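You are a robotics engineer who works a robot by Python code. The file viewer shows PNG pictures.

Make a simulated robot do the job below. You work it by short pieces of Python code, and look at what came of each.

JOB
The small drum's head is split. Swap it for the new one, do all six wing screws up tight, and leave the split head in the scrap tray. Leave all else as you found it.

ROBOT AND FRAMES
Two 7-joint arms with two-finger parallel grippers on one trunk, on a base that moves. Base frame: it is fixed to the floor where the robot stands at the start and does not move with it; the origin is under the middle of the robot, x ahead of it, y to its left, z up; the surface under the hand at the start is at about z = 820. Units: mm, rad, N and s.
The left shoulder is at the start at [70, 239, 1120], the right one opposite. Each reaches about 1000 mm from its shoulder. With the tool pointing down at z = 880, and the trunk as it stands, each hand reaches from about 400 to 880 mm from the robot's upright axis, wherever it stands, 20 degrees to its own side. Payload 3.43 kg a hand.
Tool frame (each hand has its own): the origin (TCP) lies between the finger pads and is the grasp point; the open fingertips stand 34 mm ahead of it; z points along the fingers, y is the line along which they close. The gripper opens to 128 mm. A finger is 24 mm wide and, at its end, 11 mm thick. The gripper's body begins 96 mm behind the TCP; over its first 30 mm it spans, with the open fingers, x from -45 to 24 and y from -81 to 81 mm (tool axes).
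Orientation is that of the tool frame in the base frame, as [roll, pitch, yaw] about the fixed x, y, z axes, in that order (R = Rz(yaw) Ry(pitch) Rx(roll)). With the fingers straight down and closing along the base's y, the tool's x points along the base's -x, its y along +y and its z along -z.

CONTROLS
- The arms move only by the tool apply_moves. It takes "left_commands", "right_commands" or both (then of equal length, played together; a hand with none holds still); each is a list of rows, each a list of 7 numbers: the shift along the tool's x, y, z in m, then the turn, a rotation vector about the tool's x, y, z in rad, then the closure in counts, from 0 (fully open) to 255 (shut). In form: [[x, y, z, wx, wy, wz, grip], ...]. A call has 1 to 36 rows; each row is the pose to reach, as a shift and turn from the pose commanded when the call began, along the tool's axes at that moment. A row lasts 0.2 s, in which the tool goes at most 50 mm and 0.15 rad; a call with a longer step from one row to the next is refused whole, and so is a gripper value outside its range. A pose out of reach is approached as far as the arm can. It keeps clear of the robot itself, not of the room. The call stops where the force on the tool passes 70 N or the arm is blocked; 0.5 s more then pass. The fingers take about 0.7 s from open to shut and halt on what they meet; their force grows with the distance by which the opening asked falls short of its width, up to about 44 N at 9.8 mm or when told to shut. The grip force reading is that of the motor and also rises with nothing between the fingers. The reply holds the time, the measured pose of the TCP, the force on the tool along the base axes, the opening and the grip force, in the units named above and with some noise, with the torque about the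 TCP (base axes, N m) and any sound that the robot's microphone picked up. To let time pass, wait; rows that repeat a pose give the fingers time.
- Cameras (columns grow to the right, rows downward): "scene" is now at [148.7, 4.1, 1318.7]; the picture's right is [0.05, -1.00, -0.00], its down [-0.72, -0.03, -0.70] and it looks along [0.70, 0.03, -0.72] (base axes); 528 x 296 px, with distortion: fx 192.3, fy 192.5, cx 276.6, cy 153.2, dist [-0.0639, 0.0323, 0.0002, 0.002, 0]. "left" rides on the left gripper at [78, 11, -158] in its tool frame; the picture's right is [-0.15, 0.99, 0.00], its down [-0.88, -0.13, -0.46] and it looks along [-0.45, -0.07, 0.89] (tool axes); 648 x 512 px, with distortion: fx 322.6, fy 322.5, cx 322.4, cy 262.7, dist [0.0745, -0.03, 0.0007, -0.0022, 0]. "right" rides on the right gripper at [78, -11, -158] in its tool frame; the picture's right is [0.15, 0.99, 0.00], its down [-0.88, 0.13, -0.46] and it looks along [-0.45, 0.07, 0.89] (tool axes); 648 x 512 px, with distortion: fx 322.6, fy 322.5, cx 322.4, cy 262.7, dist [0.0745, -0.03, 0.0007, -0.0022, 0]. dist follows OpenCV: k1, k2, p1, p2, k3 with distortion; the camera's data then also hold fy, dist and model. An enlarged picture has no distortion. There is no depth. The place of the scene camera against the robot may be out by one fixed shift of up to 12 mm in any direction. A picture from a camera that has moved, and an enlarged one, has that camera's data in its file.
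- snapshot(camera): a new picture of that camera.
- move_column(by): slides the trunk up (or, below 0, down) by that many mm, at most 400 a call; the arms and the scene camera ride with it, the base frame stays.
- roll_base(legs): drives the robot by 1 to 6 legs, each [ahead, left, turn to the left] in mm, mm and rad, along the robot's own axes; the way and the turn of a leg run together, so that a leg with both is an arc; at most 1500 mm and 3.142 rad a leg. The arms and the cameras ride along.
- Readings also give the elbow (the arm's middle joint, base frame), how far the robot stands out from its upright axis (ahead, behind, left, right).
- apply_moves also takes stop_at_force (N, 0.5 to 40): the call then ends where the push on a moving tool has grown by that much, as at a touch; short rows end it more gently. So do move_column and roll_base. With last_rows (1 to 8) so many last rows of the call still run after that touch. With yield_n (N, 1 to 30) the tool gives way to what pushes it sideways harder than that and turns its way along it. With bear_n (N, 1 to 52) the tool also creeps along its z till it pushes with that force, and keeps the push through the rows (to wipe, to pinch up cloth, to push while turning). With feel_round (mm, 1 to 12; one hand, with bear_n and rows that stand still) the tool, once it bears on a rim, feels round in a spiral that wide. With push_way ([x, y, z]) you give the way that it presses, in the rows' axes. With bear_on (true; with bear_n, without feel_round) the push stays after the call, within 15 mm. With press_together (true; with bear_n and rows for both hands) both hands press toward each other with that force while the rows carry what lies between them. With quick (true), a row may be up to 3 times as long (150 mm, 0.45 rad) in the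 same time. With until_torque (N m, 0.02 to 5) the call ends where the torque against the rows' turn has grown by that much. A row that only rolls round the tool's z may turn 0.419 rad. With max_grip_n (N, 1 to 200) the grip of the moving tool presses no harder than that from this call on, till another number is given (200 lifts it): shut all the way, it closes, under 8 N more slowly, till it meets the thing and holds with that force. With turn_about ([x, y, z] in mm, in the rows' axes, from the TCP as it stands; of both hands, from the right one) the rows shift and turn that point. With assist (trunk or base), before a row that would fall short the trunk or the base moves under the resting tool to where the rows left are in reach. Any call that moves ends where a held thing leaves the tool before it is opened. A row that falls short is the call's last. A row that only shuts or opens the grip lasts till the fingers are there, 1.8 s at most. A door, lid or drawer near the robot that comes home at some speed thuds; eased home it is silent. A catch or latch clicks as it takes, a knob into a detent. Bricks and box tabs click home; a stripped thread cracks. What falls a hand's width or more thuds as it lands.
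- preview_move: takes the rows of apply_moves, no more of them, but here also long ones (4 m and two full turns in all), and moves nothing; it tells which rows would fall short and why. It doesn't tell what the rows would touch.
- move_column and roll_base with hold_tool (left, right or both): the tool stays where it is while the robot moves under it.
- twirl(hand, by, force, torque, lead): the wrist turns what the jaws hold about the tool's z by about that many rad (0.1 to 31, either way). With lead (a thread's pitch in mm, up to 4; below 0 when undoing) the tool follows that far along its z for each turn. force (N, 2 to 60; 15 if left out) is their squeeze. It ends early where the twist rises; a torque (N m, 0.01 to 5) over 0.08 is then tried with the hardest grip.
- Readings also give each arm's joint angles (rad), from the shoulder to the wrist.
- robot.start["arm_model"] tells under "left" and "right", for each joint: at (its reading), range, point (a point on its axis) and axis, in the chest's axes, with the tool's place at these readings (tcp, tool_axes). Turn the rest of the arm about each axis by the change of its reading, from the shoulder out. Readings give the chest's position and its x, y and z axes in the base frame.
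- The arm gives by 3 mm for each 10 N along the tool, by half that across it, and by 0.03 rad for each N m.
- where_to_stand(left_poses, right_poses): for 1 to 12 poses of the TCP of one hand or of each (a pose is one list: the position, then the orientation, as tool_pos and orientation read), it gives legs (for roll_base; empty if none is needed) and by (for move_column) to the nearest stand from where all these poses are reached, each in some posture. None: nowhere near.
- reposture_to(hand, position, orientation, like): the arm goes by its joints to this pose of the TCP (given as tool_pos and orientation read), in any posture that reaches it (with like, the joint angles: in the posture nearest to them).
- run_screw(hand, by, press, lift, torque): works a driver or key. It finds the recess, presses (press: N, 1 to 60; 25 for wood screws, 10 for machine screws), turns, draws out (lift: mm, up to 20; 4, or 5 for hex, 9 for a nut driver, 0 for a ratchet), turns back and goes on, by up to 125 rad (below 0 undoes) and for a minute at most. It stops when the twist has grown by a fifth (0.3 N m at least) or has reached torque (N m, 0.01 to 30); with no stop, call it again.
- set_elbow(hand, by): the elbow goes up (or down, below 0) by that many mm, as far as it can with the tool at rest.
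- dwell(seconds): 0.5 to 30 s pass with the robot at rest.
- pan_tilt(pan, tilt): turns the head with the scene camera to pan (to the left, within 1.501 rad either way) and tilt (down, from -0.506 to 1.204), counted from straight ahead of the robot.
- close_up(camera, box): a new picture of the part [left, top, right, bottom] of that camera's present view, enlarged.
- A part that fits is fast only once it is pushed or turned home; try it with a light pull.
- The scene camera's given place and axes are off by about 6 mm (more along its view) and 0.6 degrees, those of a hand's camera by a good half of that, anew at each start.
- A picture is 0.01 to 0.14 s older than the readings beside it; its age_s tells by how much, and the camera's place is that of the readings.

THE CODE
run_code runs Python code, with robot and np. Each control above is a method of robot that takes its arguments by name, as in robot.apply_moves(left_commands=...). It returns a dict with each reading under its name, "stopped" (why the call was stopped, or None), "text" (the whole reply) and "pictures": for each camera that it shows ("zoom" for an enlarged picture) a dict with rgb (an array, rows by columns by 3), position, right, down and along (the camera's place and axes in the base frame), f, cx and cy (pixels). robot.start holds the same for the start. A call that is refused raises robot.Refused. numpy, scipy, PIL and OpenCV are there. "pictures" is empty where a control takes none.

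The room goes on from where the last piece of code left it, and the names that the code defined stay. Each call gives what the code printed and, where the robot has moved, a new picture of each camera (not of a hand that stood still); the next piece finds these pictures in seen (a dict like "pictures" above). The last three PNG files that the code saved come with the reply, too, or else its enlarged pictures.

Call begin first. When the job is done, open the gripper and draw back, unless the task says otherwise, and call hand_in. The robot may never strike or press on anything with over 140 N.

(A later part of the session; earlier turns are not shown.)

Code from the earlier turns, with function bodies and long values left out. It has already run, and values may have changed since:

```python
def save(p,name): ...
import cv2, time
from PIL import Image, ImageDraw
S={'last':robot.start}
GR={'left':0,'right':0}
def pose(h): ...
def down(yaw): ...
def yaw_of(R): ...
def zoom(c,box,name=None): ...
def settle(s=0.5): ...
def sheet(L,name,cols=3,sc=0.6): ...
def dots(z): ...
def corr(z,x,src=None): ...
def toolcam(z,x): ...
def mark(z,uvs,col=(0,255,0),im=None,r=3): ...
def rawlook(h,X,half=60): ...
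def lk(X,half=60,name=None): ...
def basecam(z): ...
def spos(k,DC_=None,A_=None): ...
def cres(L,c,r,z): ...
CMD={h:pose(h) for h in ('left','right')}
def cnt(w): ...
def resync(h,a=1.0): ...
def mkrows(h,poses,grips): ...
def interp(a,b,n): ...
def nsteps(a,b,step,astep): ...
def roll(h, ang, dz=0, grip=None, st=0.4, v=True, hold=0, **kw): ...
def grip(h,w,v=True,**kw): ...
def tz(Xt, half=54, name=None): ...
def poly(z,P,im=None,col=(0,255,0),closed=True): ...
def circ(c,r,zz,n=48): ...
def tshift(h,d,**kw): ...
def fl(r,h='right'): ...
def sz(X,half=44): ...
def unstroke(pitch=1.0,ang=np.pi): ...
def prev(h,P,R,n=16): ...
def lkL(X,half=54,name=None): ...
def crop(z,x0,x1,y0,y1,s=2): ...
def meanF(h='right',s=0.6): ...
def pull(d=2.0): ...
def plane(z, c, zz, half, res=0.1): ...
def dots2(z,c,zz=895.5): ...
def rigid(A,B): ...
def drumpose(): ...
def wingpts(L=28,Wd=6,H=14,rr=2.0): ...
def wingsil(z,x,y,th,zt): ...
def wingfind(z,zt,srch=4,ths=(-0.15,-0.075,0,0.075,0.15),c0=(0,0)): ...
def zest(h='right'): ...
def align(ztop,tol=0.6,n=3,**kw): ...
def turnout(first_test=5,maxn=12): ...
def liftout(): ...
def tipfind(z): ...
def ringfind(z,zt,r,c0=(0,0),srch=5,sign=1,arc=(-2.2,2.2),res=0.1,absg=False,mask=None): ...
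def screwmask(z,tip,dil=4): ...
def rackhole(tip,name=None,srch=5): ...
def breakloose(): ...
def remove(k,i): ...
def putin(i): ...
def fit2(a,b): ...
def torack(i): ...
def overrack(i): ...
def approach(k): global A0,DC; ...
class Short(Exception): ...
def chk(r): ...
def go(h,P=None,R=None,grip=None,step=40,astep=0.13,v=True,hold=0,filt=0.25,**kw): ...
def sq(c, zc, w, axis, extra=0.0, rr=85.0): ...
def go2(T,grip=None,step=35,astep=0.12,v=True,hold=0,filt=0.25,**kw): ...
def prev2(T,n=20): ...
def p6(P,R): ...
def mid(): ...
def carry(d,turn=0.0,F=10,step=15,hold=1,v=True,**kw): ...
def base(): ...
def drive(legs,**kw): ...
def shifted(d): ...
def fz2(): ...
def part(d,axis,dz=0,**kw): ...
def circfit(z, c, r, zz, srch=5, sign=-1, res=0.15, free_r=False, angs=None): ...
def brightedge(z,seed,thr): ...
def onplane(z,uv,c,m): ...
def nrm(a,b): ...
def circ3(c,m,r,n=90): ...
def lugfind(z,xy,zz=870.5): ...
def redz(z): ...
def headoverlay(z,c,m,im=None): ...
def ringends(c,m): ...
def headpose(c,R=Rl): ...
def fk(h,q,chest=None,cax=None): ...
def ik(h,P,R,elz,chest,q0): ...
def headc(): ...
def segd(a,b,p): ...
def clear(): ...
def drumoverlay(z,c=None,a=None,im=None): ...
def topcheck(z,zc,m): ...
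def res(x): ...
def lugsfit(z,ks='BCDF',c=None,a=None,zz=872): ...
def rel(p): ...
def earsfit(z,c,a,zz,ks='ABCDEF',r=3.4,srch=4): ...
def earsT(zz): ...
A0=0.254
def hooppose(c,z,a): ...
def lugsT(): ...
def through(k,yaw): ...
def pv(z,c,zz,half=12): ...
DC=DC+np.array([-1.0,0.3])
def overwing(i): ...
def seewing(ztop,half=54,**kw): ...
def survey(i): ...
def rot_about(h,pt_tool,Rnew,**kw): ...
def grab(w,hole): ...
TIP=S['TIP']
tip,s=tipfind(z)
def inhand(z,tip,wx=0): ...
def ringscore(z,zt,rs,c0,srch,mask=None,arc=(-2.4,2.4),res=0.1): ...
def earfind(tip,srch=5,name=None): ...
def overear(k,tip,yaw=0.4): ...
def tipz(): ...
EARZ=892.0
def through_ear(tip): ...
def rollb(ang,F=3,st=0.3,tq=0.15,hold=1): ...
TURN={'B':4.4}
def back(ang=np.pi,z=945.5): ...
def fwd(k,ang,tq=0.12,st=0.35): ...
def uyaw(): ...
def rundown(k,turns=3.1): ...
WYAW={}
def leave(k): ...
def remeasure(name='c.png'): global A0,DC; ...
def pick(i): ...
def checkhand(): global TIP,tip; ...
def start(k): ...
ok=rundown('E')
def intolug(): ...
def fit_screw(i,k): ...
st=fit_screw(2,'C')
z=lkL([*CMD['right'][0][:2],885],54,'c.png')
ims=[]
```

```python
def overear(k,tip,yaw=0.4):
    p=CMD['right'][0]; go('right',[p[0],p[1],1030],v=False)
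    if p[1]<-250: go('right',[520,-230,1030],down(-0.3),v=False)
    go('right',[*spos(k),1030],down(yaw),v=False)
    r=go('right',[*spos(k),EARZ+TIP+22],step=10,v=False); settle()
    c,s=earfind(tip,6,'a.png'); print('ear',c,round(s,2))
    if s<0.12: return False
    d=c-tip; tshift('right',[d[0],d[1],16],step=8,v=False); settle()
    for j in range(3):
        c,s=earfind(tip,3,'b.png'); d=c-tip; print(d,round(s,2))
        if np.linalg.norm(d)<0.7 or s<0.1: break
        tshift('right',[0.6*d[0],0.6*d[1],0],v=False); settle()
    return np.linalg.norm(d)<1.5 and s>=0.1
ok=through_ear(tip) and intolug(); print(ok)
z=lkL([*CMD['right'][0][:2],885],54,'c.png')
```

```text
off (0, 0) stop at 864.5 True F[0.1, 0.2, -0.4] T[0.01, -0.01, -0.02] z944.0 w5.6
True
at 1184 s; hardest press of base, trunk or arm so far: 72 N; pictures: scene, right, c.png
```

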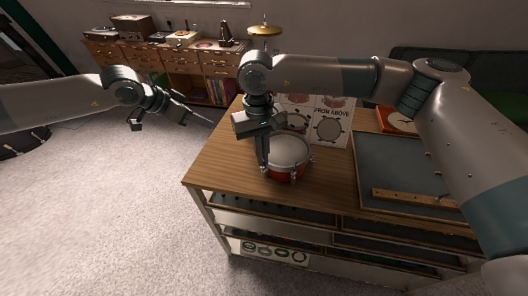

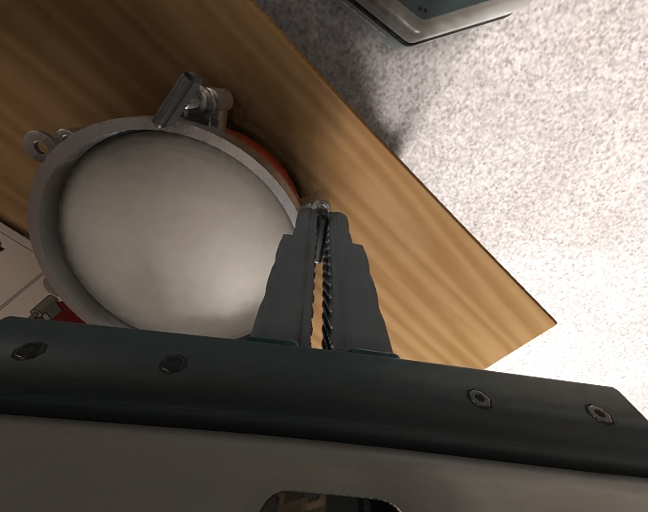

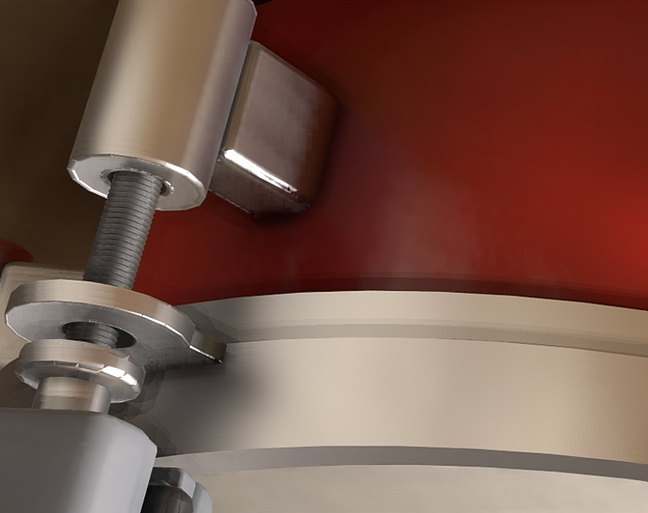

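```python
def finish(k):
    ok=start(k) and rundown(k)
    if ok: leave(k); remeasure()
    return ok
ok=finish('C'); print(ok)
if ok:
    st=fit_screw(3,'F'); print(st)
    z=sz([*CMD['right'][0][:2],890]); save(z,'c.png')
```

```text
None F[0.5, -0.2, 3.4] T[0.01, 0.11, 0.01] z943.7 w5.6 0.152
None F[-0.4, 0.0, 2.7] T[0.04, 0.01, 0.04] z943.5 w5.6 2.241
pull [ 0.   0.7 -2.2]
pull [ 1.5 -0.5 -4.7]
C turns 0.98 None F[-0.5, 0.2, -0.2] T[0.01, 0.01, 0.01] z944.1 w5.6
C turns 1.48 None F[0.3, 0.2, 0.6] T[-0.01, 0.03, 0.03] z943.5 w5.5
C turns 1.98 None F[-2.9, 3.2, 0.1] T[0.01, 0.01, 0.02] z944.5 w5.5
C turns 2.48 None F[-0.9, 0.3, 3.2] T[0.03, -0.01, 0.04] z944.5 w5.1
C turns 2.98 None F[-2.2, 1.0, 0.7] T[0.09, 0.13, -0.03] z943.0 w5.2
C turns 3.10 None F[0.6, 1.8, -0.1] T[0.02, 0.02, 0.01] z944.0 w5.3
drum [601.344 -24.456] 16.02572500009112 [0.3 0.2 0.3 0.8 0.4 0.7]
True
fine [ 0.614 -1.036  0.058] 0.31
wing [0.676 0.441 0.006] 0.3 hole [4.036 5.207]
wing [-0.432 -4.758 -0.022] 0.28 hole [ 2.679 -0.122]
lean deg 4.045416905719857
right stop: None t 1238.9 pos [438.6, -471.0, 905.5] ori [3.138, -0.071, 1.771] F [-0.7, -0.1, 0.3] T [0.01, -0.01, 0.01] w 5.4 gf 43.6
[-0.3 -1.4  0.7] [-0.11  0.    0.01]
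TIP 79.68329530885251 [0.6 0.4] 0.4995128380807481
ear [-1.2  1. ] 0.44
[ 0.4 -0.7] 0.34
[ 0.4 -0.8] 0.34
[0.2 0.5] 0.36
off (0, 0) stop at 867.3 True F[-1.0, 0.2, 1.1] T[0.02, 0.02, 0.0] z947.0 w5.4
in
at 1261 s; hardest press of base, trunk or arm so far: 72 N; pictures: scene, right, a.png, b.png, c.png
```

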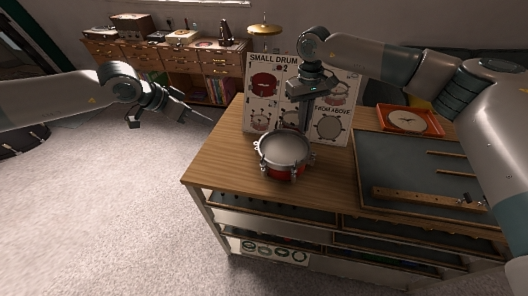

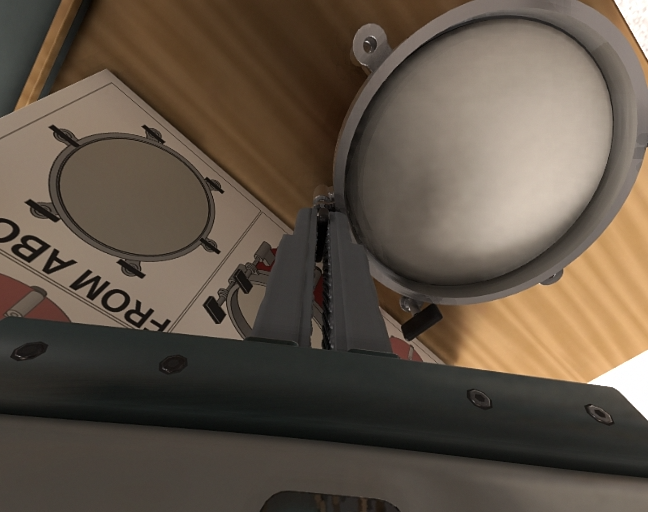

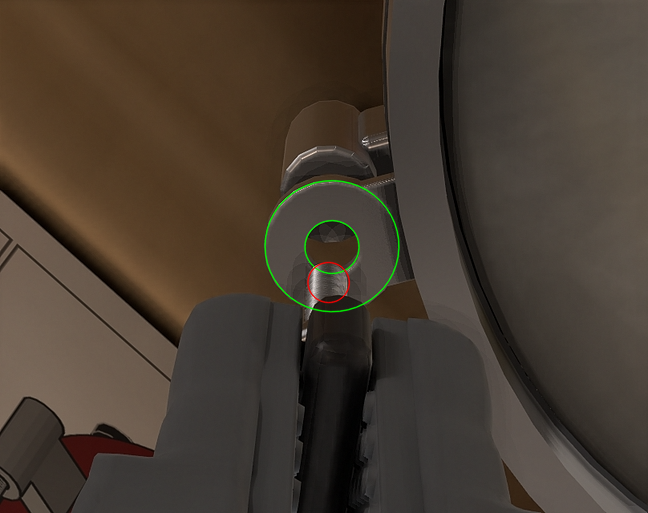

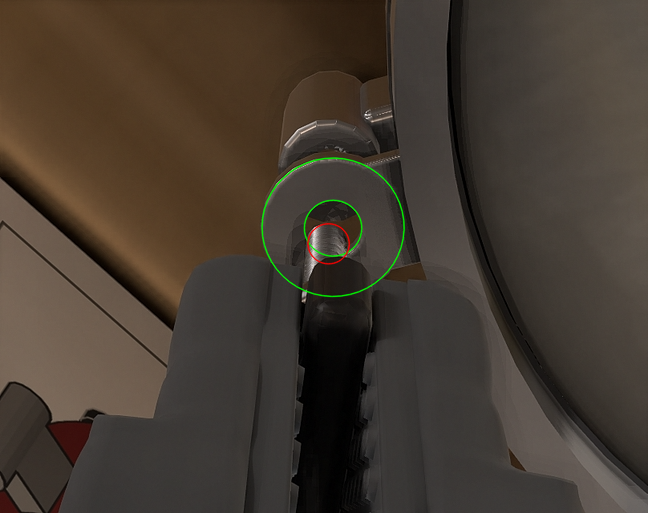

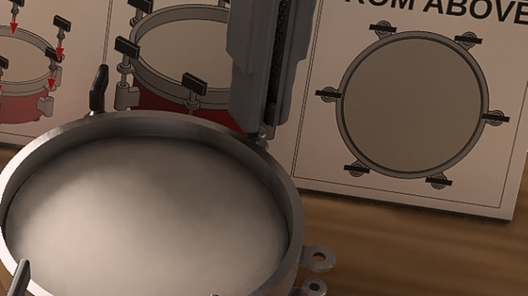

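```python
def lugview(name):
    z=tz([0,0,TIP]); im=poly(z,circ(tip,7,TIP-2.5)); im=poly(z,circ(tip,7,TIP+27.5),im,(255,0,0))
    c,s=ringscore(z,TIP+27.5,[(7,1.0)],tip,3,arc=(-1.5,1.5)); im=poly(z,circ(c,7,TIP+27.5),im,(0,200,255))
    o=np.clip(im[100:330,210:440].astype(float)*1.8,0,255).astype(np.uint8)
    Image.fromarray(cv2.resize(o,None,fx=3,fy=3,interpolation=cv2.INTER_CUBIC)).save(name); return c-tip,s
print(lugview('a.png'))
```

```text
(array([1.4, 0. ]), np.float64(0.3367176278530341))
at 1261 s; hardest press of base, trunk or arm so far: 72 N; pictures: a.png
```

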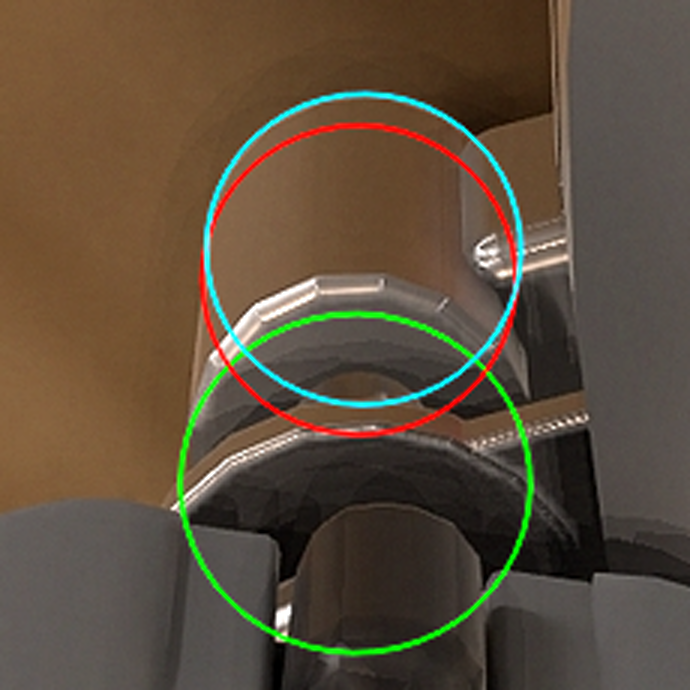

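```python
tshift('right',[1.1,0,-0.8],v=False); print(lugview('a.png'))
r=go('right',[*CMD['right'][0][:2],861+TIP],step=1,stop_at_force=2.5,filt=0); print(tipz(),lugview('b.png'))
```

```text
(array([1.2, 0. ]), np.float64(0.3393047380119129))
right stop: stopped in row 8 (right hand): the force on the tool changed by as much as was asked; the commanded pose now lies on the row's line, as far along as the tool got t 1263.4 pos [670.9, -92.3, 943.4] ori [3.141, 0.0, -2.745] F [-0.3, -0.1, 0.0] T [0.04, -0.09, -0.03] w 5.4 gf 44.2
863.7167046911475 (array([-0.9, -0.2]), np.float64(0.34522265936436936))
at 1263 s; hardest press of base, trunk or arm so far: 72 N; pictures: scene, right, a.png, b.png
```

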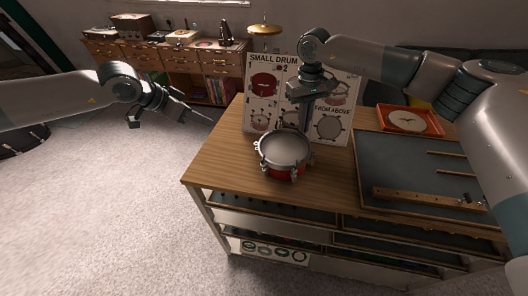

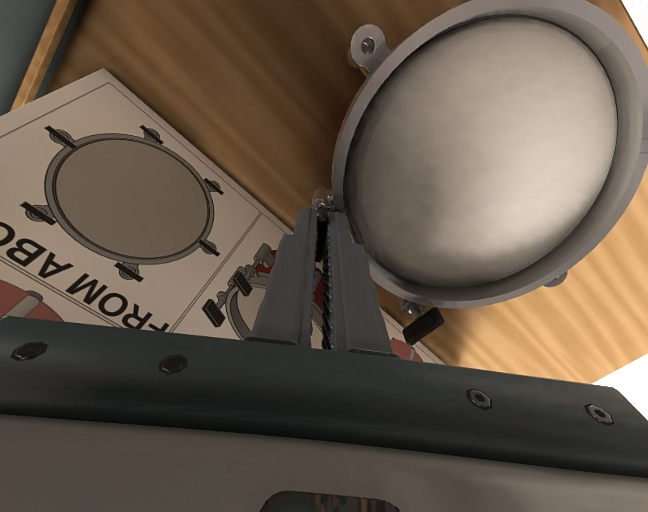

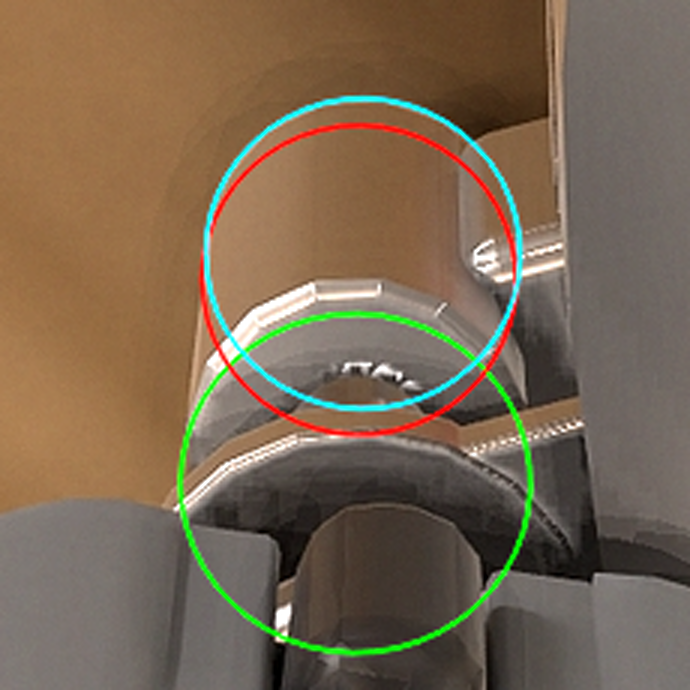

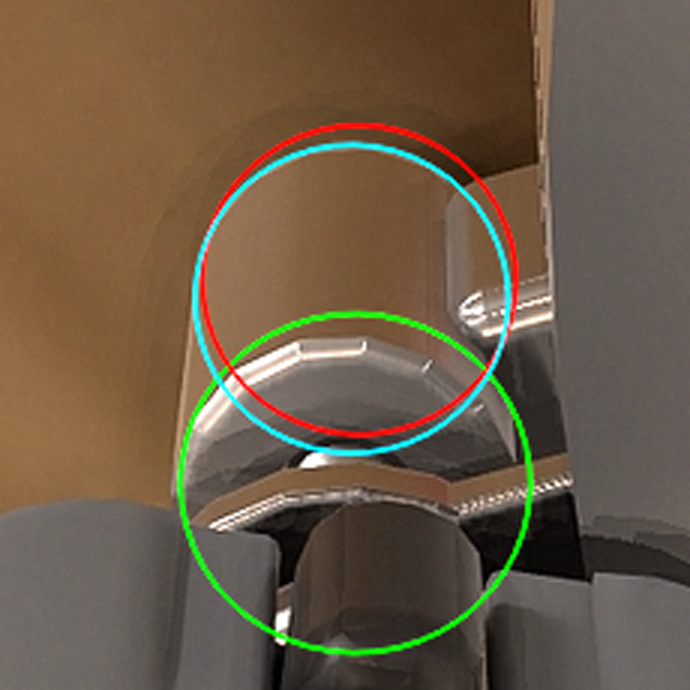

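```python
def intolug():
    zs=[]
    for j in range(5):
        r=go('right',[*CMD['right'][0][:2],861+TIP],step=1,stop_at_force=2.5,filt=0,v=False); z0=tipz(); zs.append(z0)
        d,s=lugview('c.png'); print('stop at',round(z0,1),bool(r['stopped']),fl(r),d,round(s,2))
        if z0<865.8 or z0<max(zs)-2.2: return True
        if s<0.15: return False
        d=d-[0.2,0]; tshift('right',[*np.clip(d,-1.2,1.2),-0.8],v=False)
    return False
ok=finish('F'); print(ok)
if ok:
    st=fit_screw(4,'D'); print(st)
    z=lkL([*CMD['right'][0][:2],885],54,'c.png')
```

```text
None F[-0.5, -2.1, 2.8] T[0.04, -0.04, 0.01] z943.1 w5.4 -0.356
None F[-0.7, -0.3, 2.9] T[0.01, -0.02, 0.05] z944.1 w5.4 1.742
pull [-0.2  0.8 -4. ]
F turns 0.98 None F[-1.1, -3.2, 0.3] T[-0.03, -0.01, 0.03] z943.9 w5.7
F turns 1.48 None F[3.9, 0.0, 0.8] T[0.02, -0.05, 0.02] z944.2 w5.5
F turns 1.98 None F[2.8, -2.0, 0.9] T[0.05, 0.01, 0.06] z944.7 w5.5
F turns 2.48 None F[2.1, -0.2, 0.3] T[0.0, -0.07, 0.03] z942.6 w5.6
F turns 2.98 None F[-0.2, 0.1, 0.1] T[-0.01, -0.07, -0.03] z942.7 w5.3
F turns 3.10 None F[0.6, -1.3, -0.5] T[-0.01, -0.03, 0.03] z942.2 w5.3
drum [603.346 -26.011] 16.509646821125795 [0.7 0.4 0.2 1.  0.6 0.6]
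True
fine [1.85  1.122 0.001] 0.29
wing [ 0.203 -0.076  0.002] 0.3 hole [-4.251  1.397]
wing [-0.072 -0.64   0.005] 0.31 hole [-4.095  1.018]
wing [-0.084 -1.265  0.001] 0.3 hole [-4.447  0.09 ]
lean deg -5.663259591182326
right stop: None t 1319.9 pos [421.0, -520.1, 905.5] ori [3.139, 0.098, 2.933] F [0.7, -0.6, -0.7] T [0.02, -0.02, 0.03] w 5.7 gf 44.3
[ 0.1 -0.2 -0.3] [ 0.01 -0.01  0.  ]
TIP 79.37732973894299 [-0.3  0.2] 0.49837217703071596
ear [-0.3  2.4] 0.4
[0.3 0.1] 0.31
stop at 867.6 True F[-0.4, -0.4, 0.6] T[-0.02, 0.02, -0.02] z947.0 w5.7 [ 3.  -0.8] 0.18
stop at 865.1 True F[0.3, -0.2, -2.8] T[0.02, 0.07, 0.02] z944.5 w5.7 [ 1.1 -0.5] 0.18
in
at 1343 s; hardest press of base, trunk or arm so far: 72 N; pictures: scene, right, a.png, b.png, c.png
```

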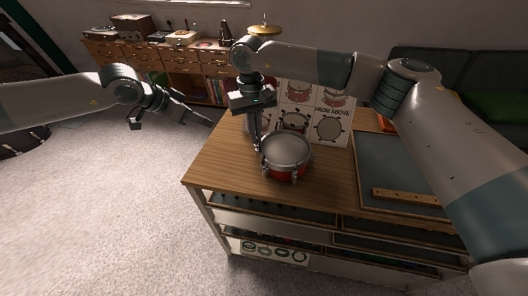

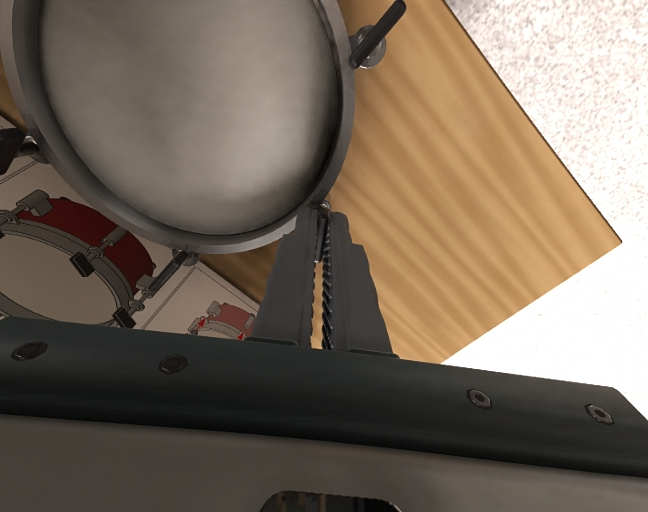

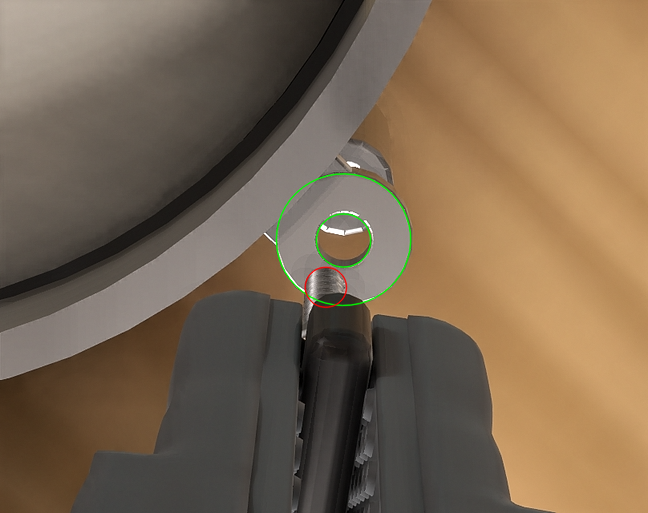

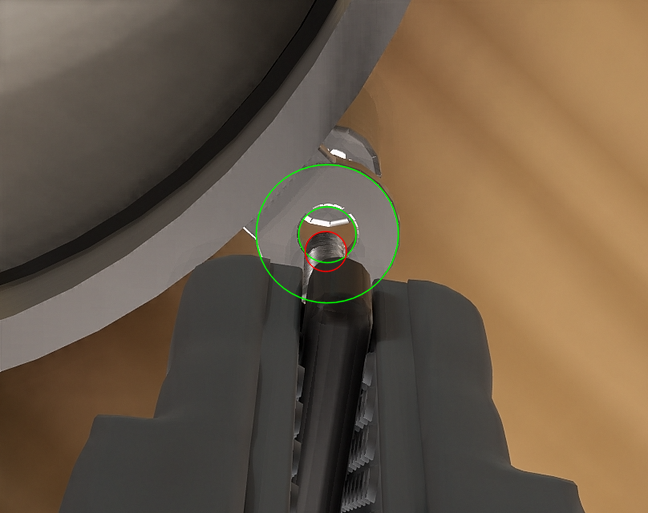

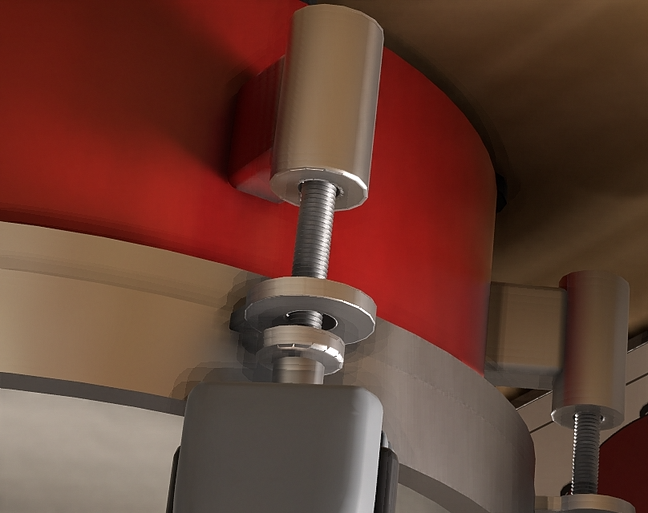

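```python
ok=finish('D'); print(ok)
if ok:
    st=fit_screw(5,'A'); print(st)
    z=sz([*CMD['right'][0][:2],890]); save(z,'b.png')
```

```text
None F[-0.8, -0.8, 2.2] T[0.03, 0.03, 0.02] z943.4 w5.7 -0.12
None F[-0.7, 0.9, 3.6] T[0.0, 0.01, 0.04] z942.0 w5.7 1.983
pull [ 0.6 -1.1 -3.8]
D turns 0.98 None F[-0.2, -0.2, -0.9] T[0.03, -0.03, 0.04] z944.8 w5.2
D turns 1.48 None F[-1.9, 1.0, 3.0] T[0.0, -0.02, 0.02] z944.9 w5.3
D turns 1.98 None F[-1.5, 0.3, -0.9] T[0.05, 0.05, 0.02] z945.3 w5.3
D turns 2.48 None F[-0.2, 2.4, 0.0] T[0.05, -0.03, 0.0] z944.1 w5.2
D turns 2.98 None F[-1.2, 2.8, 0.5] T[0.05, -0.05, 0.03] z944.2 w5.3
D turns 3.10 None F[3.2, 0.7, 0.4] T[0.05, -0.03, 0.01] z944.9 w5.1
drum [601.867 -25.274] 16.37308443385526 [0.4 0.5 0.5 0.5 0.7 0.6]
True
fine [-0.978  0.483  0.003] 0.28
wing [0.341 0.535 0.003] 0.29 hole [ 0.563 -2.949]
wing [-0.403  3.355 -0.002] 0.28 hole [-0.55 -0.02]
lean deg -0.1921571463986933
right stop: None t 1396.7 pos [417.6, -575.3, 905.3] ori [3.14, 0.001, 2.947] F [1.4, 0.4, 0.4] T [-0.03, 0.0, 0.03] w 5.5 gf 43.9
[ 0.   0.  -0.5] [0. 0. 0.]
TIP 79.58849314260351 [-1.1  0.2] 0.499586911049334
ear [-0.4  0.1] 0.48
[-0.2 -0.6] 0.37
stop at 864.2 True F[-0.4, 0.1, -0.5] T[0.03, 0.09, -0.04] z943.8 w5.5 [0.2 0. ] 0.52
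in
at 1417 s; hardest press of base, trunk or arm so far: 72 N; pictures: scene, right, a.png, c.png, b.png
```

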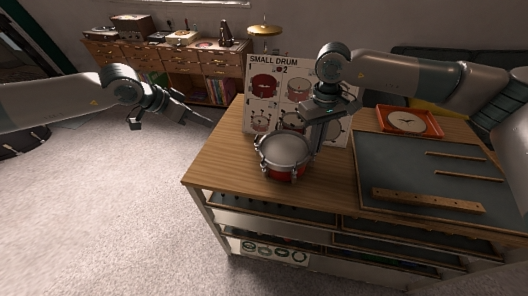

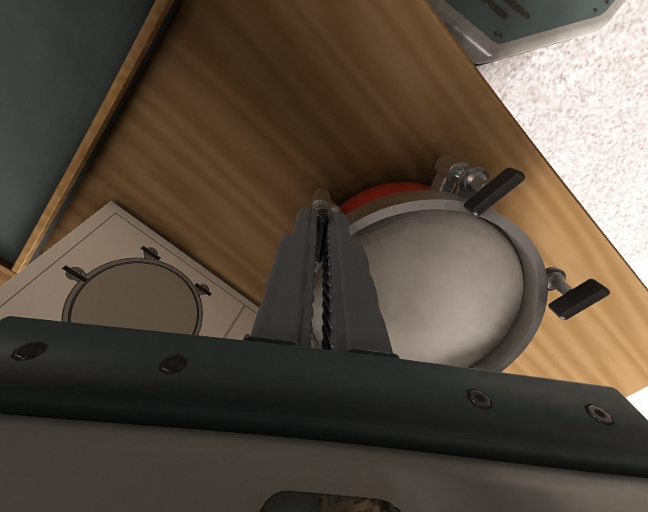

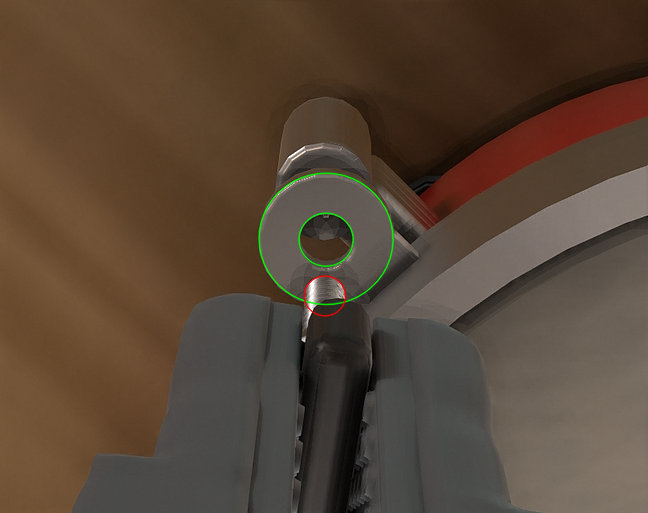

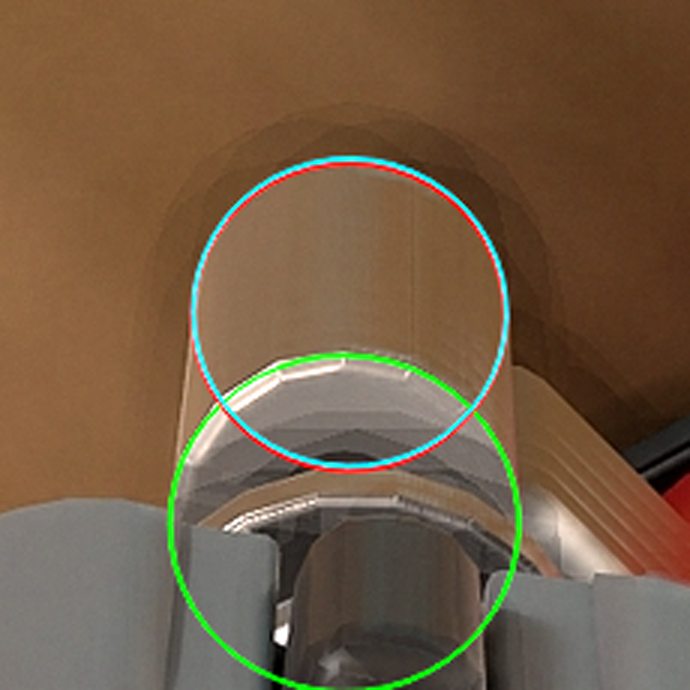

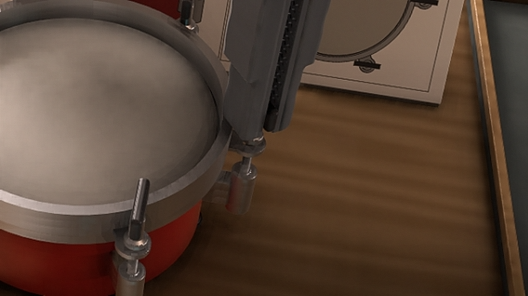

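```python
def snug(k,tq=0.08,maxturn=5.0):
    while TURN[k]<maxturn*2*np.pi:
        a=min(uyaw()+2.64,np.pi)
        if a<0.5: back(); continue
        r=fwd(k,a,tq=tq,st=0.12)
        if r['stopped']:
            f,t=meanF(s=0.8); print('   mean T',t); 
            if t[2]>0.07: return True
    return False
ok=start('A') and rundown('A') and snug('A'); print(ok)
z=sz([*CMD['right'][0][:2],890]); save(z,'b.png')
```

```text
row 2 (right hand): the torque grew by the amount asked; the commanded pose is now the measured one F[-1.2, 1.8, 0.4] T[0.04, -0.04, -0.26] z947.1 w4.7
   mean T [ 0.03 -0.05 -0.24]
A turns 4.82 stopped in row 2 (right hand): the torque grew by the amount asked; the commanded pose is now the measured one F[-1.1, 0.6, -0.6] T[0.04, -0.02, -0.32] z947.1 w4.7
   mean T [ 0.06 -0.03 -0.29]
A turns 4.82 stopped in row 2 (right hand): the torque grew by the amount asked; the commanded pose is now the measured one F[-1.5, 0.3, 1.5] T[0.11, -0.07, -0.26] z947.1 w4.7
   mean T [ 0.   -0.01 -0.26]
A turns 4.83 stopped in row 2 (right hand): the torque grew by the amount asked; the commanded pose is now the measured one F[-1.7, 1.6, 0.5] T[0.04, 0.01, -0.23] z947.1 w4.7
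   mean T [ 0.04 -0.02 -0.23]
A turns 4.83 stopped in row 2 (right hand): the torque grew by the amount asked; the commanded pose is now the measured one F[-1.3, 0.3, 1.0] T[0.06, 0.02, -0.33] z946.2 w4.7
   mean T [ 0.04  0.01 -0.32]
A turns 4.84 stopped in row 2 (right hand): the torque grew by the amount asked; the commanded pose is now the measured one F[-1.4, 0.2, 0.7] T[0.0, 0.02, -0.24] z946.2 w4.7
   mean T [-0.03  0.   -0.27]
A turns 4.84 stopped in row 2 (right hand): the torque grew by the amount asked; the commanded pose is now the measured one F[-2.2, 0.8, 0.5] T[0.01, 0.01, -0.31] z946.2 w4.7
   mean T [ 0.02 -0.01 -0.29]
A turns 4.85 stopped in row 2 (right hand): the torque grew by the amount asked; the commanded pose is now the measured one F[0.3, 1.2, -0.6] T[0.06, -0.02, -0.3] z946.2 w4.7
   mean T [ 0.01 -0.02 -0.27]
A turns 4.85 stopped in row 2 (right hand): the torque grew by the amount asked; the commanded pose is now the measured one F[-1.4, 1.8, 1.8] T[0.01, 0.04, -0.21] z946.7 w4.7
   mean T [ 0.02 -0.06 -0.27]
A turns 4.86 stopped in row 2 (right hand): the torque grew by the amount asked; the commanded pose is now the measured one F[-0.5, 3.3, -0.5] T[0.04, 0.02, -0.32] z946.7 w4.7
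   mean T [ 0.01 -0.01 -0.27]
A turns 4.86 stopped in row 2 (right hand): the torque grew by the amount asked; the commanded pose is now the measured one F[0.3, 0.8, -0.4] T[0.05, -0.06, -0.29] z945.9 w4.7
   mean T [ 0.05 -0.05 -0.31]
A turns 4.87 stopped in row 2 (right hand): the torque grew by the amount asked; the commanded pose is now the measured one F[-0.6, 1.8, 0.6] T[-0.01, 0.01, -0.32] z946.5 w4.7
   mean T [ 0.03 -0.01 -0.22]
A turns 4.87 stopped in row 2 (right hand): the torque grew by the amount asked; the commanded pose is now the measured one F[-0.5, 1.0, -0.1] T[0.05, -0.03, -0.26] z946.5 w4.7
   mean T [ 0.   -0.04 -0.3 ]
A turns 4.88 stopped in row 2 (right hand): the torque grew by the amount asked; the commanded pose is now the measured one F[-0.9, 0.6, 1.6] T[0.05, 0.09, -0.24] z946.5 w4.7
   mean T [ 0.04 -0.01 -0.3 ]
A turns 4.88 stopped in row 2 (right hand): the torque grew by the amount asked; the commanded pose is now the measured one F[-1.0, 0.7, -0.2] T[0.09, -0.01, -0.31] z946.5 w4.7
   mean T [ 0.03 -0.05 -0.23]
A turns 4.89 stopped in row 2 (right hand): the torque grew by the amount asked; the commanded pose is now the measured one F[-1.0, 1.5, 0.6] T[-0.02, 0.11, -0.26] z946.5 w4.7
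   mean T [ 0.04  0.   -0.28]
A turns 4.89 stopped in row 2 (right hand): the torque grew by the amount asked; the commanded pose is now the measured one F[-2.1, 1.7, -0.2] T[0.05, 0.01, -0.28] z946.5 w4.7
   mean T [ 0.03 -0.06 -0.31]
A turns 4.90 stopped in row 2 (right hand): the torque grew by the amount asked; the commanded pose is now the measured one F[-0.4, 1.9, 0.7] T[0.0, 0.01, -0.26] z946.2 w4.7
   mean T [ 0.06 -0.01 -0.27]
A turns 4.90 stopped in row 2 (right hand): the torque grew by the amount asked; the commanded pose is now the measured one F[-1.1, 0.2, 1.3] T[0.03, 0.02, -0.31] z946.6 w4.7
   mean T [ 0.   -0.05 -0.31]
A turns 4.91 stopped in row 2 (right hand): the torque grew by the amount asked; the commanded pose is now the measured one F[-0.9, 1.3, 0.0] T[0.03, -0.01, -0.27] z946.6 w4.7
   mean T [ 0.07 -0.02 -0.29]
A turns 4.91 stopped in row 2 (right hand): the torque grew by the amount asked; the commanded pose is now the measured one F[-0.3, 2.1, -0.2] T[0.04, -0.08, -0.21] z946.2 w4.6
   mean T [-0.03 -0.07 -0.26]
A turns 4.92 stopped in row 2 (right hand): the torque grew by the amount asked; the commanded pose is now the measured one F[0.5, 0.0, 0.2] T[0.06, -0.06, -0.24] z945.8 w4.6
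   mean T [ 0.03  0.   -0.34]
A turns 4.92 stopped in row 2 (right hand): the torque grew by the amount asked; the commanded pose is now the measured one F[-1.3, 1.1, 0.2] T[0.07, -0.04, -0.31] z945.9 w4.6
   mean T [ 0.06  0.   -0.2 ]
A turns 4.93 stopped in row 2 (right hand): the torque grew by the amount asked; the commanded pose is now the measured one F[-0.7, 0.6, 0.0] T[0.07, -0.03, -0.27] z946.0 w4.6
   mean T [ 0.   -0.06 -0.3 ]
A turns 4.93 stopped in row 2 (right hand): the torque grew by the amount asked; the commanded pose is now the measured one F[-0.7, 0.5, 0.1] T[0.07, -0.05, -0.29] z945.5 w4.6
   mean T [ 0.07 -0.08 -0.29]
A turns 4.93 stopped in row 2 (right hand): the torque grew by the amount asked; the commanded pose is now the measured one F[-0.7, 0.6, 0.3] T[0.02, -0.05, -0.3] z946.6 w4.6
   mean T [ 0.01 -0.01 -0.31]
A turns 4.94 stopped in row 2 (right hand): the torque grew by the amount asked; the commanded pose is now the measured one F[-0.3, 0.9, -0.6] T[0.03, -0.05, -0.34] z946.6 w4.6
   mean T [ 0.04 -0.11 -0.26]
A turns 4.94 stopped in row 2 (right hand): the torque grew by the amount asked; the commanded pose is now the measured one F[-0.5, 1.0, 0.2] T[0.07, 0.03, -0.3] z946.6 w4.6
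   mean T [ 0.05 -0.04 -0.33]
A turns 4.95 stopped in row 2 (right hand): the torque grew by the amount asked; the commanded pose is now the measured one F[1.0, 2.1, -1.2] T[0.08, -0.03, -0.27] z946.7 w4.6
   mean T [ 0.06 -0.04 -0.31]
A turns 4.95 stopped in row 2 (right hand): the torque grew by the amount asked; the commanded pose is now the measured one F[-1.0, 0.2, 0.1] T[0.03, -0.03, -0.32] z948.0 w4.6
   mean T [ 0.06 -0.05 -0.26]
A turns 4.96 stopped in row 2 (right hand): the torque grew by the amount asked; the commanded pose is now the measured one F[0.7, 1.1, 0.3] T[0.06, -0.03, -0.32] z947.0 w4.6
   mean T [ 0.09 -0.07 -0.3 ]
A turns 4.96 stopped in row 2 (right hand): the torque grew by the amount asked; the commanded pose is now the measured one F[0.6, 0.2, 0.0] T[0.02, -0.06, -0.26] z947.0 w4.6
   mean T [ 0.02 -0.04 -0.31]
A turns 4.97 stopped in row 2 (right hand): the torque grew by the amount asked; the commanded pose is now the measured one F[-0.1, 1.6, 0.8] T[0.07, 0.05, -0.32] z946.6 w4.6
   mean T [ 0.08 -0.04 -0.27]
A turns 4.98 stopped in row 2 (right hand): the torque grew by the amount asked; the commanded pose is now the measured one F[0.0, 0.7, 0.5] T[0.04, -0.04, -0.32] z946.6 w4.6
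   mean T [ 0.   -0.03 -0.27]
A turns 4.98 stopped in row 2 (right hand): the torque grew by the amount asked; the commanded pose is now the measured one F[0.0, 1.7, -0.3] T[0.03, -0.05, -0.3] z946.6 w4.6
   mean T [ 0.03 -0.05 -0.26]
A turns 4.98 stopped in row 2 (right hand): the torque grew by the amount asked; the commanded pose is now the measured one F[-0.6, 0.7, -0.2] T[0.01, -0.07, -0.27] z946.1 w4.6
   mean T [-0.01 -0.02 -0.25]
A turns 4.99 stopped in row 2 (right hand): the torque grew by the amount asked; the commanded pose is now the measured one F[0.6, 1.9, 0.1] T[0.05, -0.06, -0.33] z946.2 w4.6
   mean T [ 0.07 -0.04 -0.28]
A turns 4.99 stopped in row 2 (right hand): the torque grew by the amount asked; the commanded pose is now the measured one F[0.3, 0.9, 0.6] T[-0.03, -0.05, -0.32] z946.3 w4.6
   mean T [ 0.01 -0.06 -0.27]
A turns 5.00 stopped in row 2 (right hand): the torque grew by the amount asked; the commanded pose is now the measured one F[0.0, 1.3, -0.2] T[0.02, 0.02, -0.32] z946.3 w4.6
   mean T [ 0.01 -0.02 -0.24]
False
at 1824 s; hardest press of base, trunk or arm so far: 72 N; pictures: scene, right, left, b.png
```

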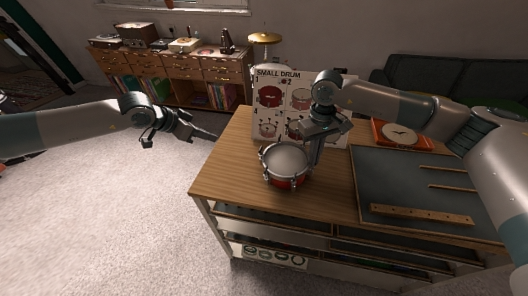

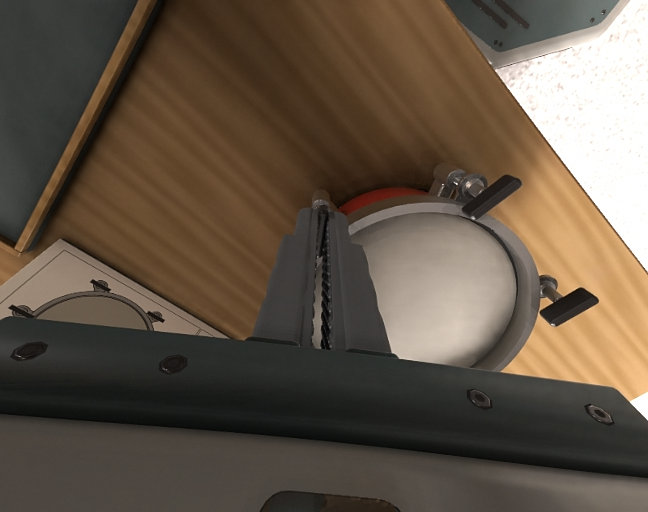

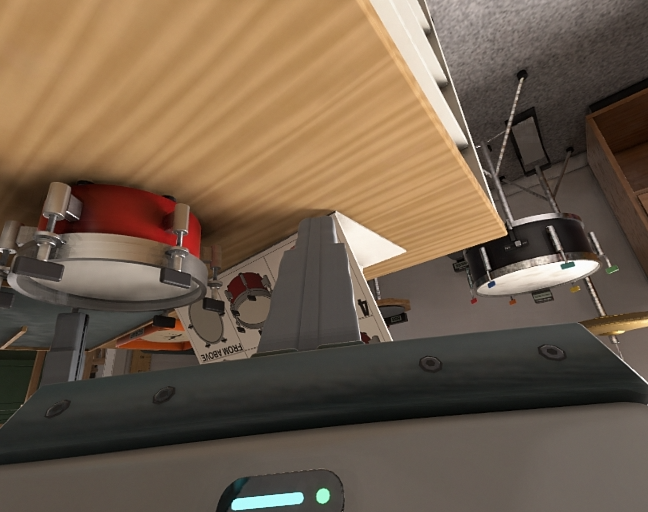

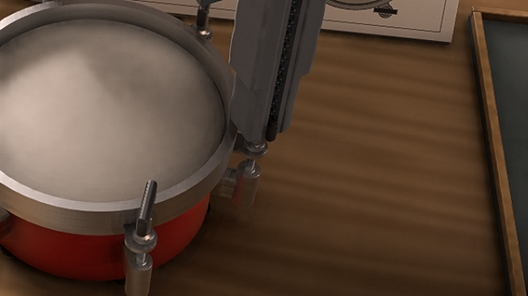

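```python
print(S['last']['text'])
print(pose('right'), CMD['right'], GR)
print(DC, A0, TURN, WYAW)
```

```text
clock: 1824.0
left_tool_pos: [661.2, 238.7, 969.1]
left_orientation: [-3.137, 0.7, 2.392]
left_contact_force: [0.4, -0.8, 0.0]
left_mean force: [-0.22, -0.2, 0.68]
left_torque: [0.02, 0.0, -0.01]
left_grip_width: 0.1
left_gripper_force: 31.9
left_joint angles: [1.445, 1.023, -1.581, 1.969, -1.855, 0.805, -2.866]
left_elbow: [324.5, 599.0, 1183.6]
right_tool_pos: [589.1, -126.1, 946.3]
right_orientation: [-3.141, -0.028, -2.739]
right_contact_force: [-0.9, 0.6, -0.3]
right_mean force: [-0.1, 1.06, 0.07]
right_torque: [0.01, -0.02, -0.24]
right_grip_width: 4.6
right_gripper_force: 43.7
right_joint angles: [1.4, 0.557, -1.408, 1.812, -1.679, 1.689, -2.304]
right_elbow: [449.3, -430.2, 1156.6]
trunk travel left (down, up): [-695.0, 245.0]
robot x, y, heading: [7.9, 9.8, -0.003]
stands out: [685.0, 299.0, 662.0, 509.0]
chest position: [11.0, 8.1, 1213.8]
chest axes: [[1.0, 0.0007, -0.0042], [-0.0007, 1.0, -0.0009], [0.0042, 0.0009, 1.0]]
head pan, tilt: [-0.002, 0.799]
hardest press of base, trunk or arm so far: 72 N
stops so far: 1
(array([ 589.1, -126.1,  946.3]), array([[-0.92 , -0.392, -0.026],
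       [-0.392,  0.92 , -0.012],
       [ 0.028, -0.001, -1.   ]])) (array([ 589.1, -126.1,  946.3]), array([[-0.921, -0.388, -0.027],
       [-0.388,  0.922, -0.011],
       [ 0.029,  0.001, -1.   ]])) {'left': 255, 'right': 255}
[601.867 -25.274] 0.28576423207780605 {'B': np.float64(19.477874452256717), 'E': np.float64(19.477874452256717), 'C': np.float64(19.477874452256717), 'F': np.float64(19.477874452256717), 'D': np.float64(19.477874452256717), 'A': np.float64(31.415944313098656)} {'B': (np.float64(-0.2317288403841144), array([503.175, -44.925]), 0.254), 'E': (np.float64(-0.2247115064903011), array([692.725,   2.6  ]), np.float64(0.26600304490698823)), 'C': (np.float64(-0.22972269182041624), array([531.175,  41.55 ]), np.float64(0.2769060244966438)), 'F': (np.float64(-0.23172587712816628), array([671.15 , -91.775]), np.float64(0.27970166627075865)), 'D': (np.float64(-0.22672069181282561), array([622.7,  67. ]), np.float64(0.2881476953700604))}
at 1824 s; hardest press of base, trunk or arm so far: 72 N; pictures: none, as the robot has not moved
```

```python
z1=tz([0,0,30],70,'a.png'); z2=lkL([590,-20,890],170,'b.png'); z3=sz([600,-20,880])
```

```text
at 1824 s; hardest press of base, trunk or arm so far: 72 N; pictures: a.png, b.png
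```

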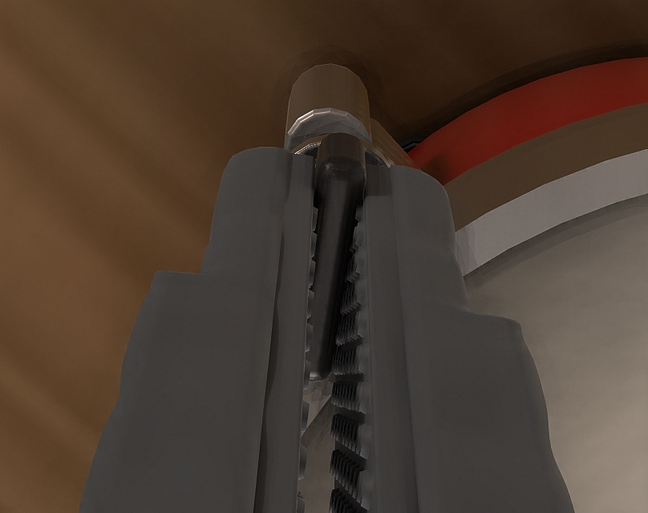

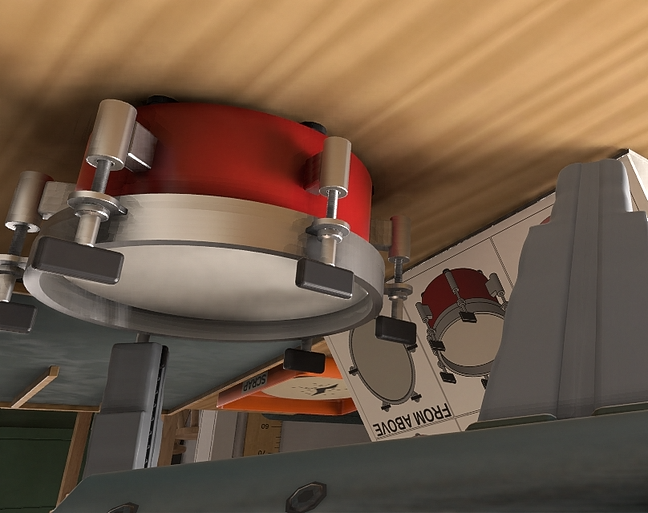

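```python
grip('right',40); print(meanF())
p=CMD['right'][0]
go('right',[p[0],p[1],962],down(yaw_of(CMD['right'][1])),step=6)
w,s,im=seewing(925,srch=6,ths=np.arange(-0.6,0.61,0.1)); print(w,s); Image.fromarray(im).save('a.png')
go('right',[p[0],p[1],1010],step=20)
go('right',[610,-25,1020],down(-0.3),grip=0); settle()
z=lk([605,-25,893],175,'b.png')
```

```text
right stop: None t 1824.7 pos [589.3, -125.5, 946.3] ori [3.14, -0.029, -2.733] F [0.0, -0.2, -0.6] T [0.01, -0.02, 0.03] w 39.7 gf 0.1
(array([-0.2, -0.1,  0. ]), array([ 0.02, -0.02,  0.  ]))
right stop: None t 1826.3 pos [590.9, -125.4, 962.0] ori [3.14, 0.001, -2.732] F [0.0, 0.7, -0.3] T [0.03, -0.03, 0.0] w 39.7 gf 0.1
[ 1.683 -0.455 -0.021] 0.20473164995338872
right stop: None t 1827.3 pos [589.9, -126.8, 1009.4] ori [3.137, 0.0, -2.732] F [0.1, -0.2, 0.3] T [0.02, -0.01, -0.01] w 39.7 gf 0.1
right stop: None t 1829.0 pos [611.9, -25.3, 1020.1] ori [-3.141, 0.0, 2.845] F [0.8, 0.6, 0.3] T [-0.04, 0.03, 0.01] w 128.0 gf 0.1
at 1829 s; hardest press of base, trunk or arm so far: 72 N; pictures: scene, right, a.png, b.png
```

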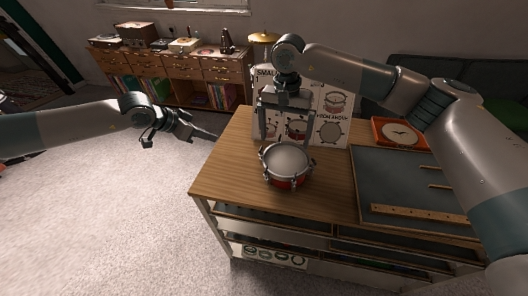

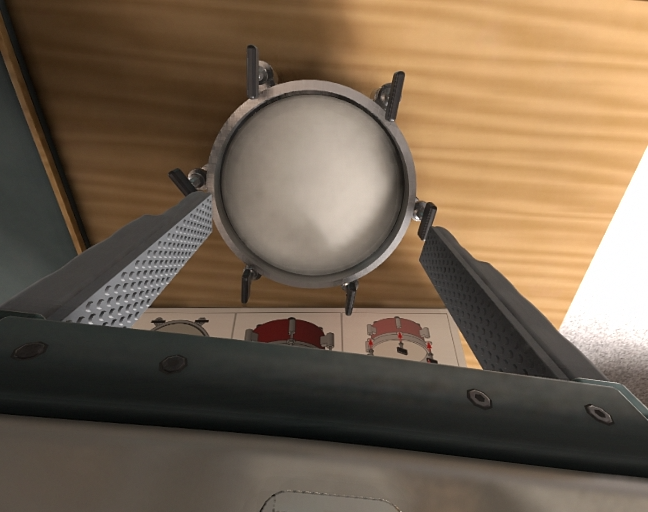

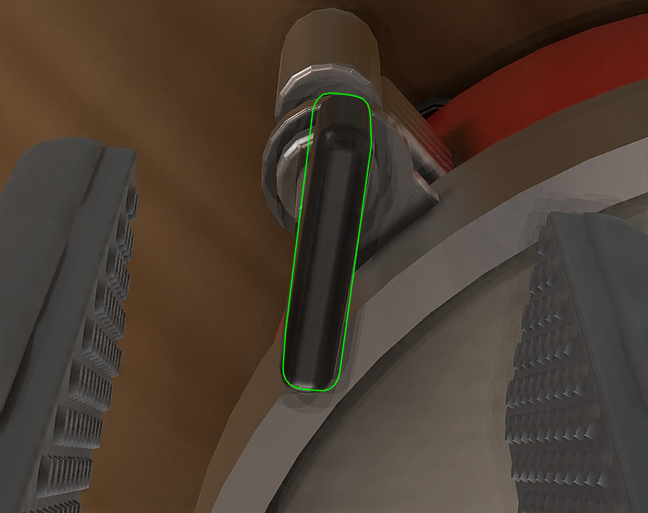

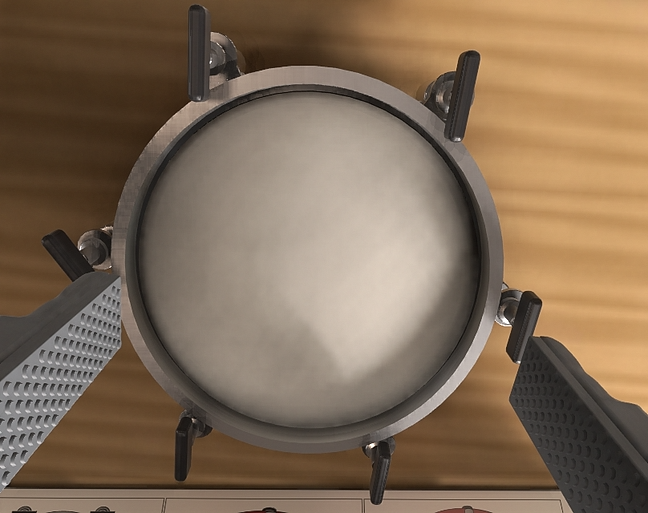

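```python
P={}
for k in 'ABCDEF':
    c,s=ringscore(z,893,[(8.8,1.0)],spos(k),16,arc=(-3.1,3.1),res=0.2); P[k]=(c,s); print(k,c,spos(k),round(s,2))
c,s=ringscore(z,905,[(85.5,1.0),(78.3,1.0)],DC,20,arc=(-3.1,3.1),res=0.3); print('hoop',c,s)
im=poly(z,circ(c,85.5,905,90)); im=poly(z,circ(c,78.3,905,90),im)
for k in 'ABCDEF': im=poly(z,circ(P[k][0],8.8,893),im,(255,0,0))
Image.fromarray(im).save('a.png')
```

```text
A [ 588.402 -125.566] [ 579.202 -118.766] 0.29
B [523.368 -56.392] [509.568 -52.392] 0.2
C [547.232  30.9  ] [532.232  41.1  ] 0.17
D [640.131  52.418] [624.531  68.218] 0.19
E [708.365 -12.556] [694.165   1.844] 0.24
F [ 681.101 -104.048] [671.501 -91.648] 0.26
hoop [615.967 -34.274] 0.6664793019588984
at 1829 s; hardest press of base, trunk or arm so far: 72 N; pictures: a.png
```

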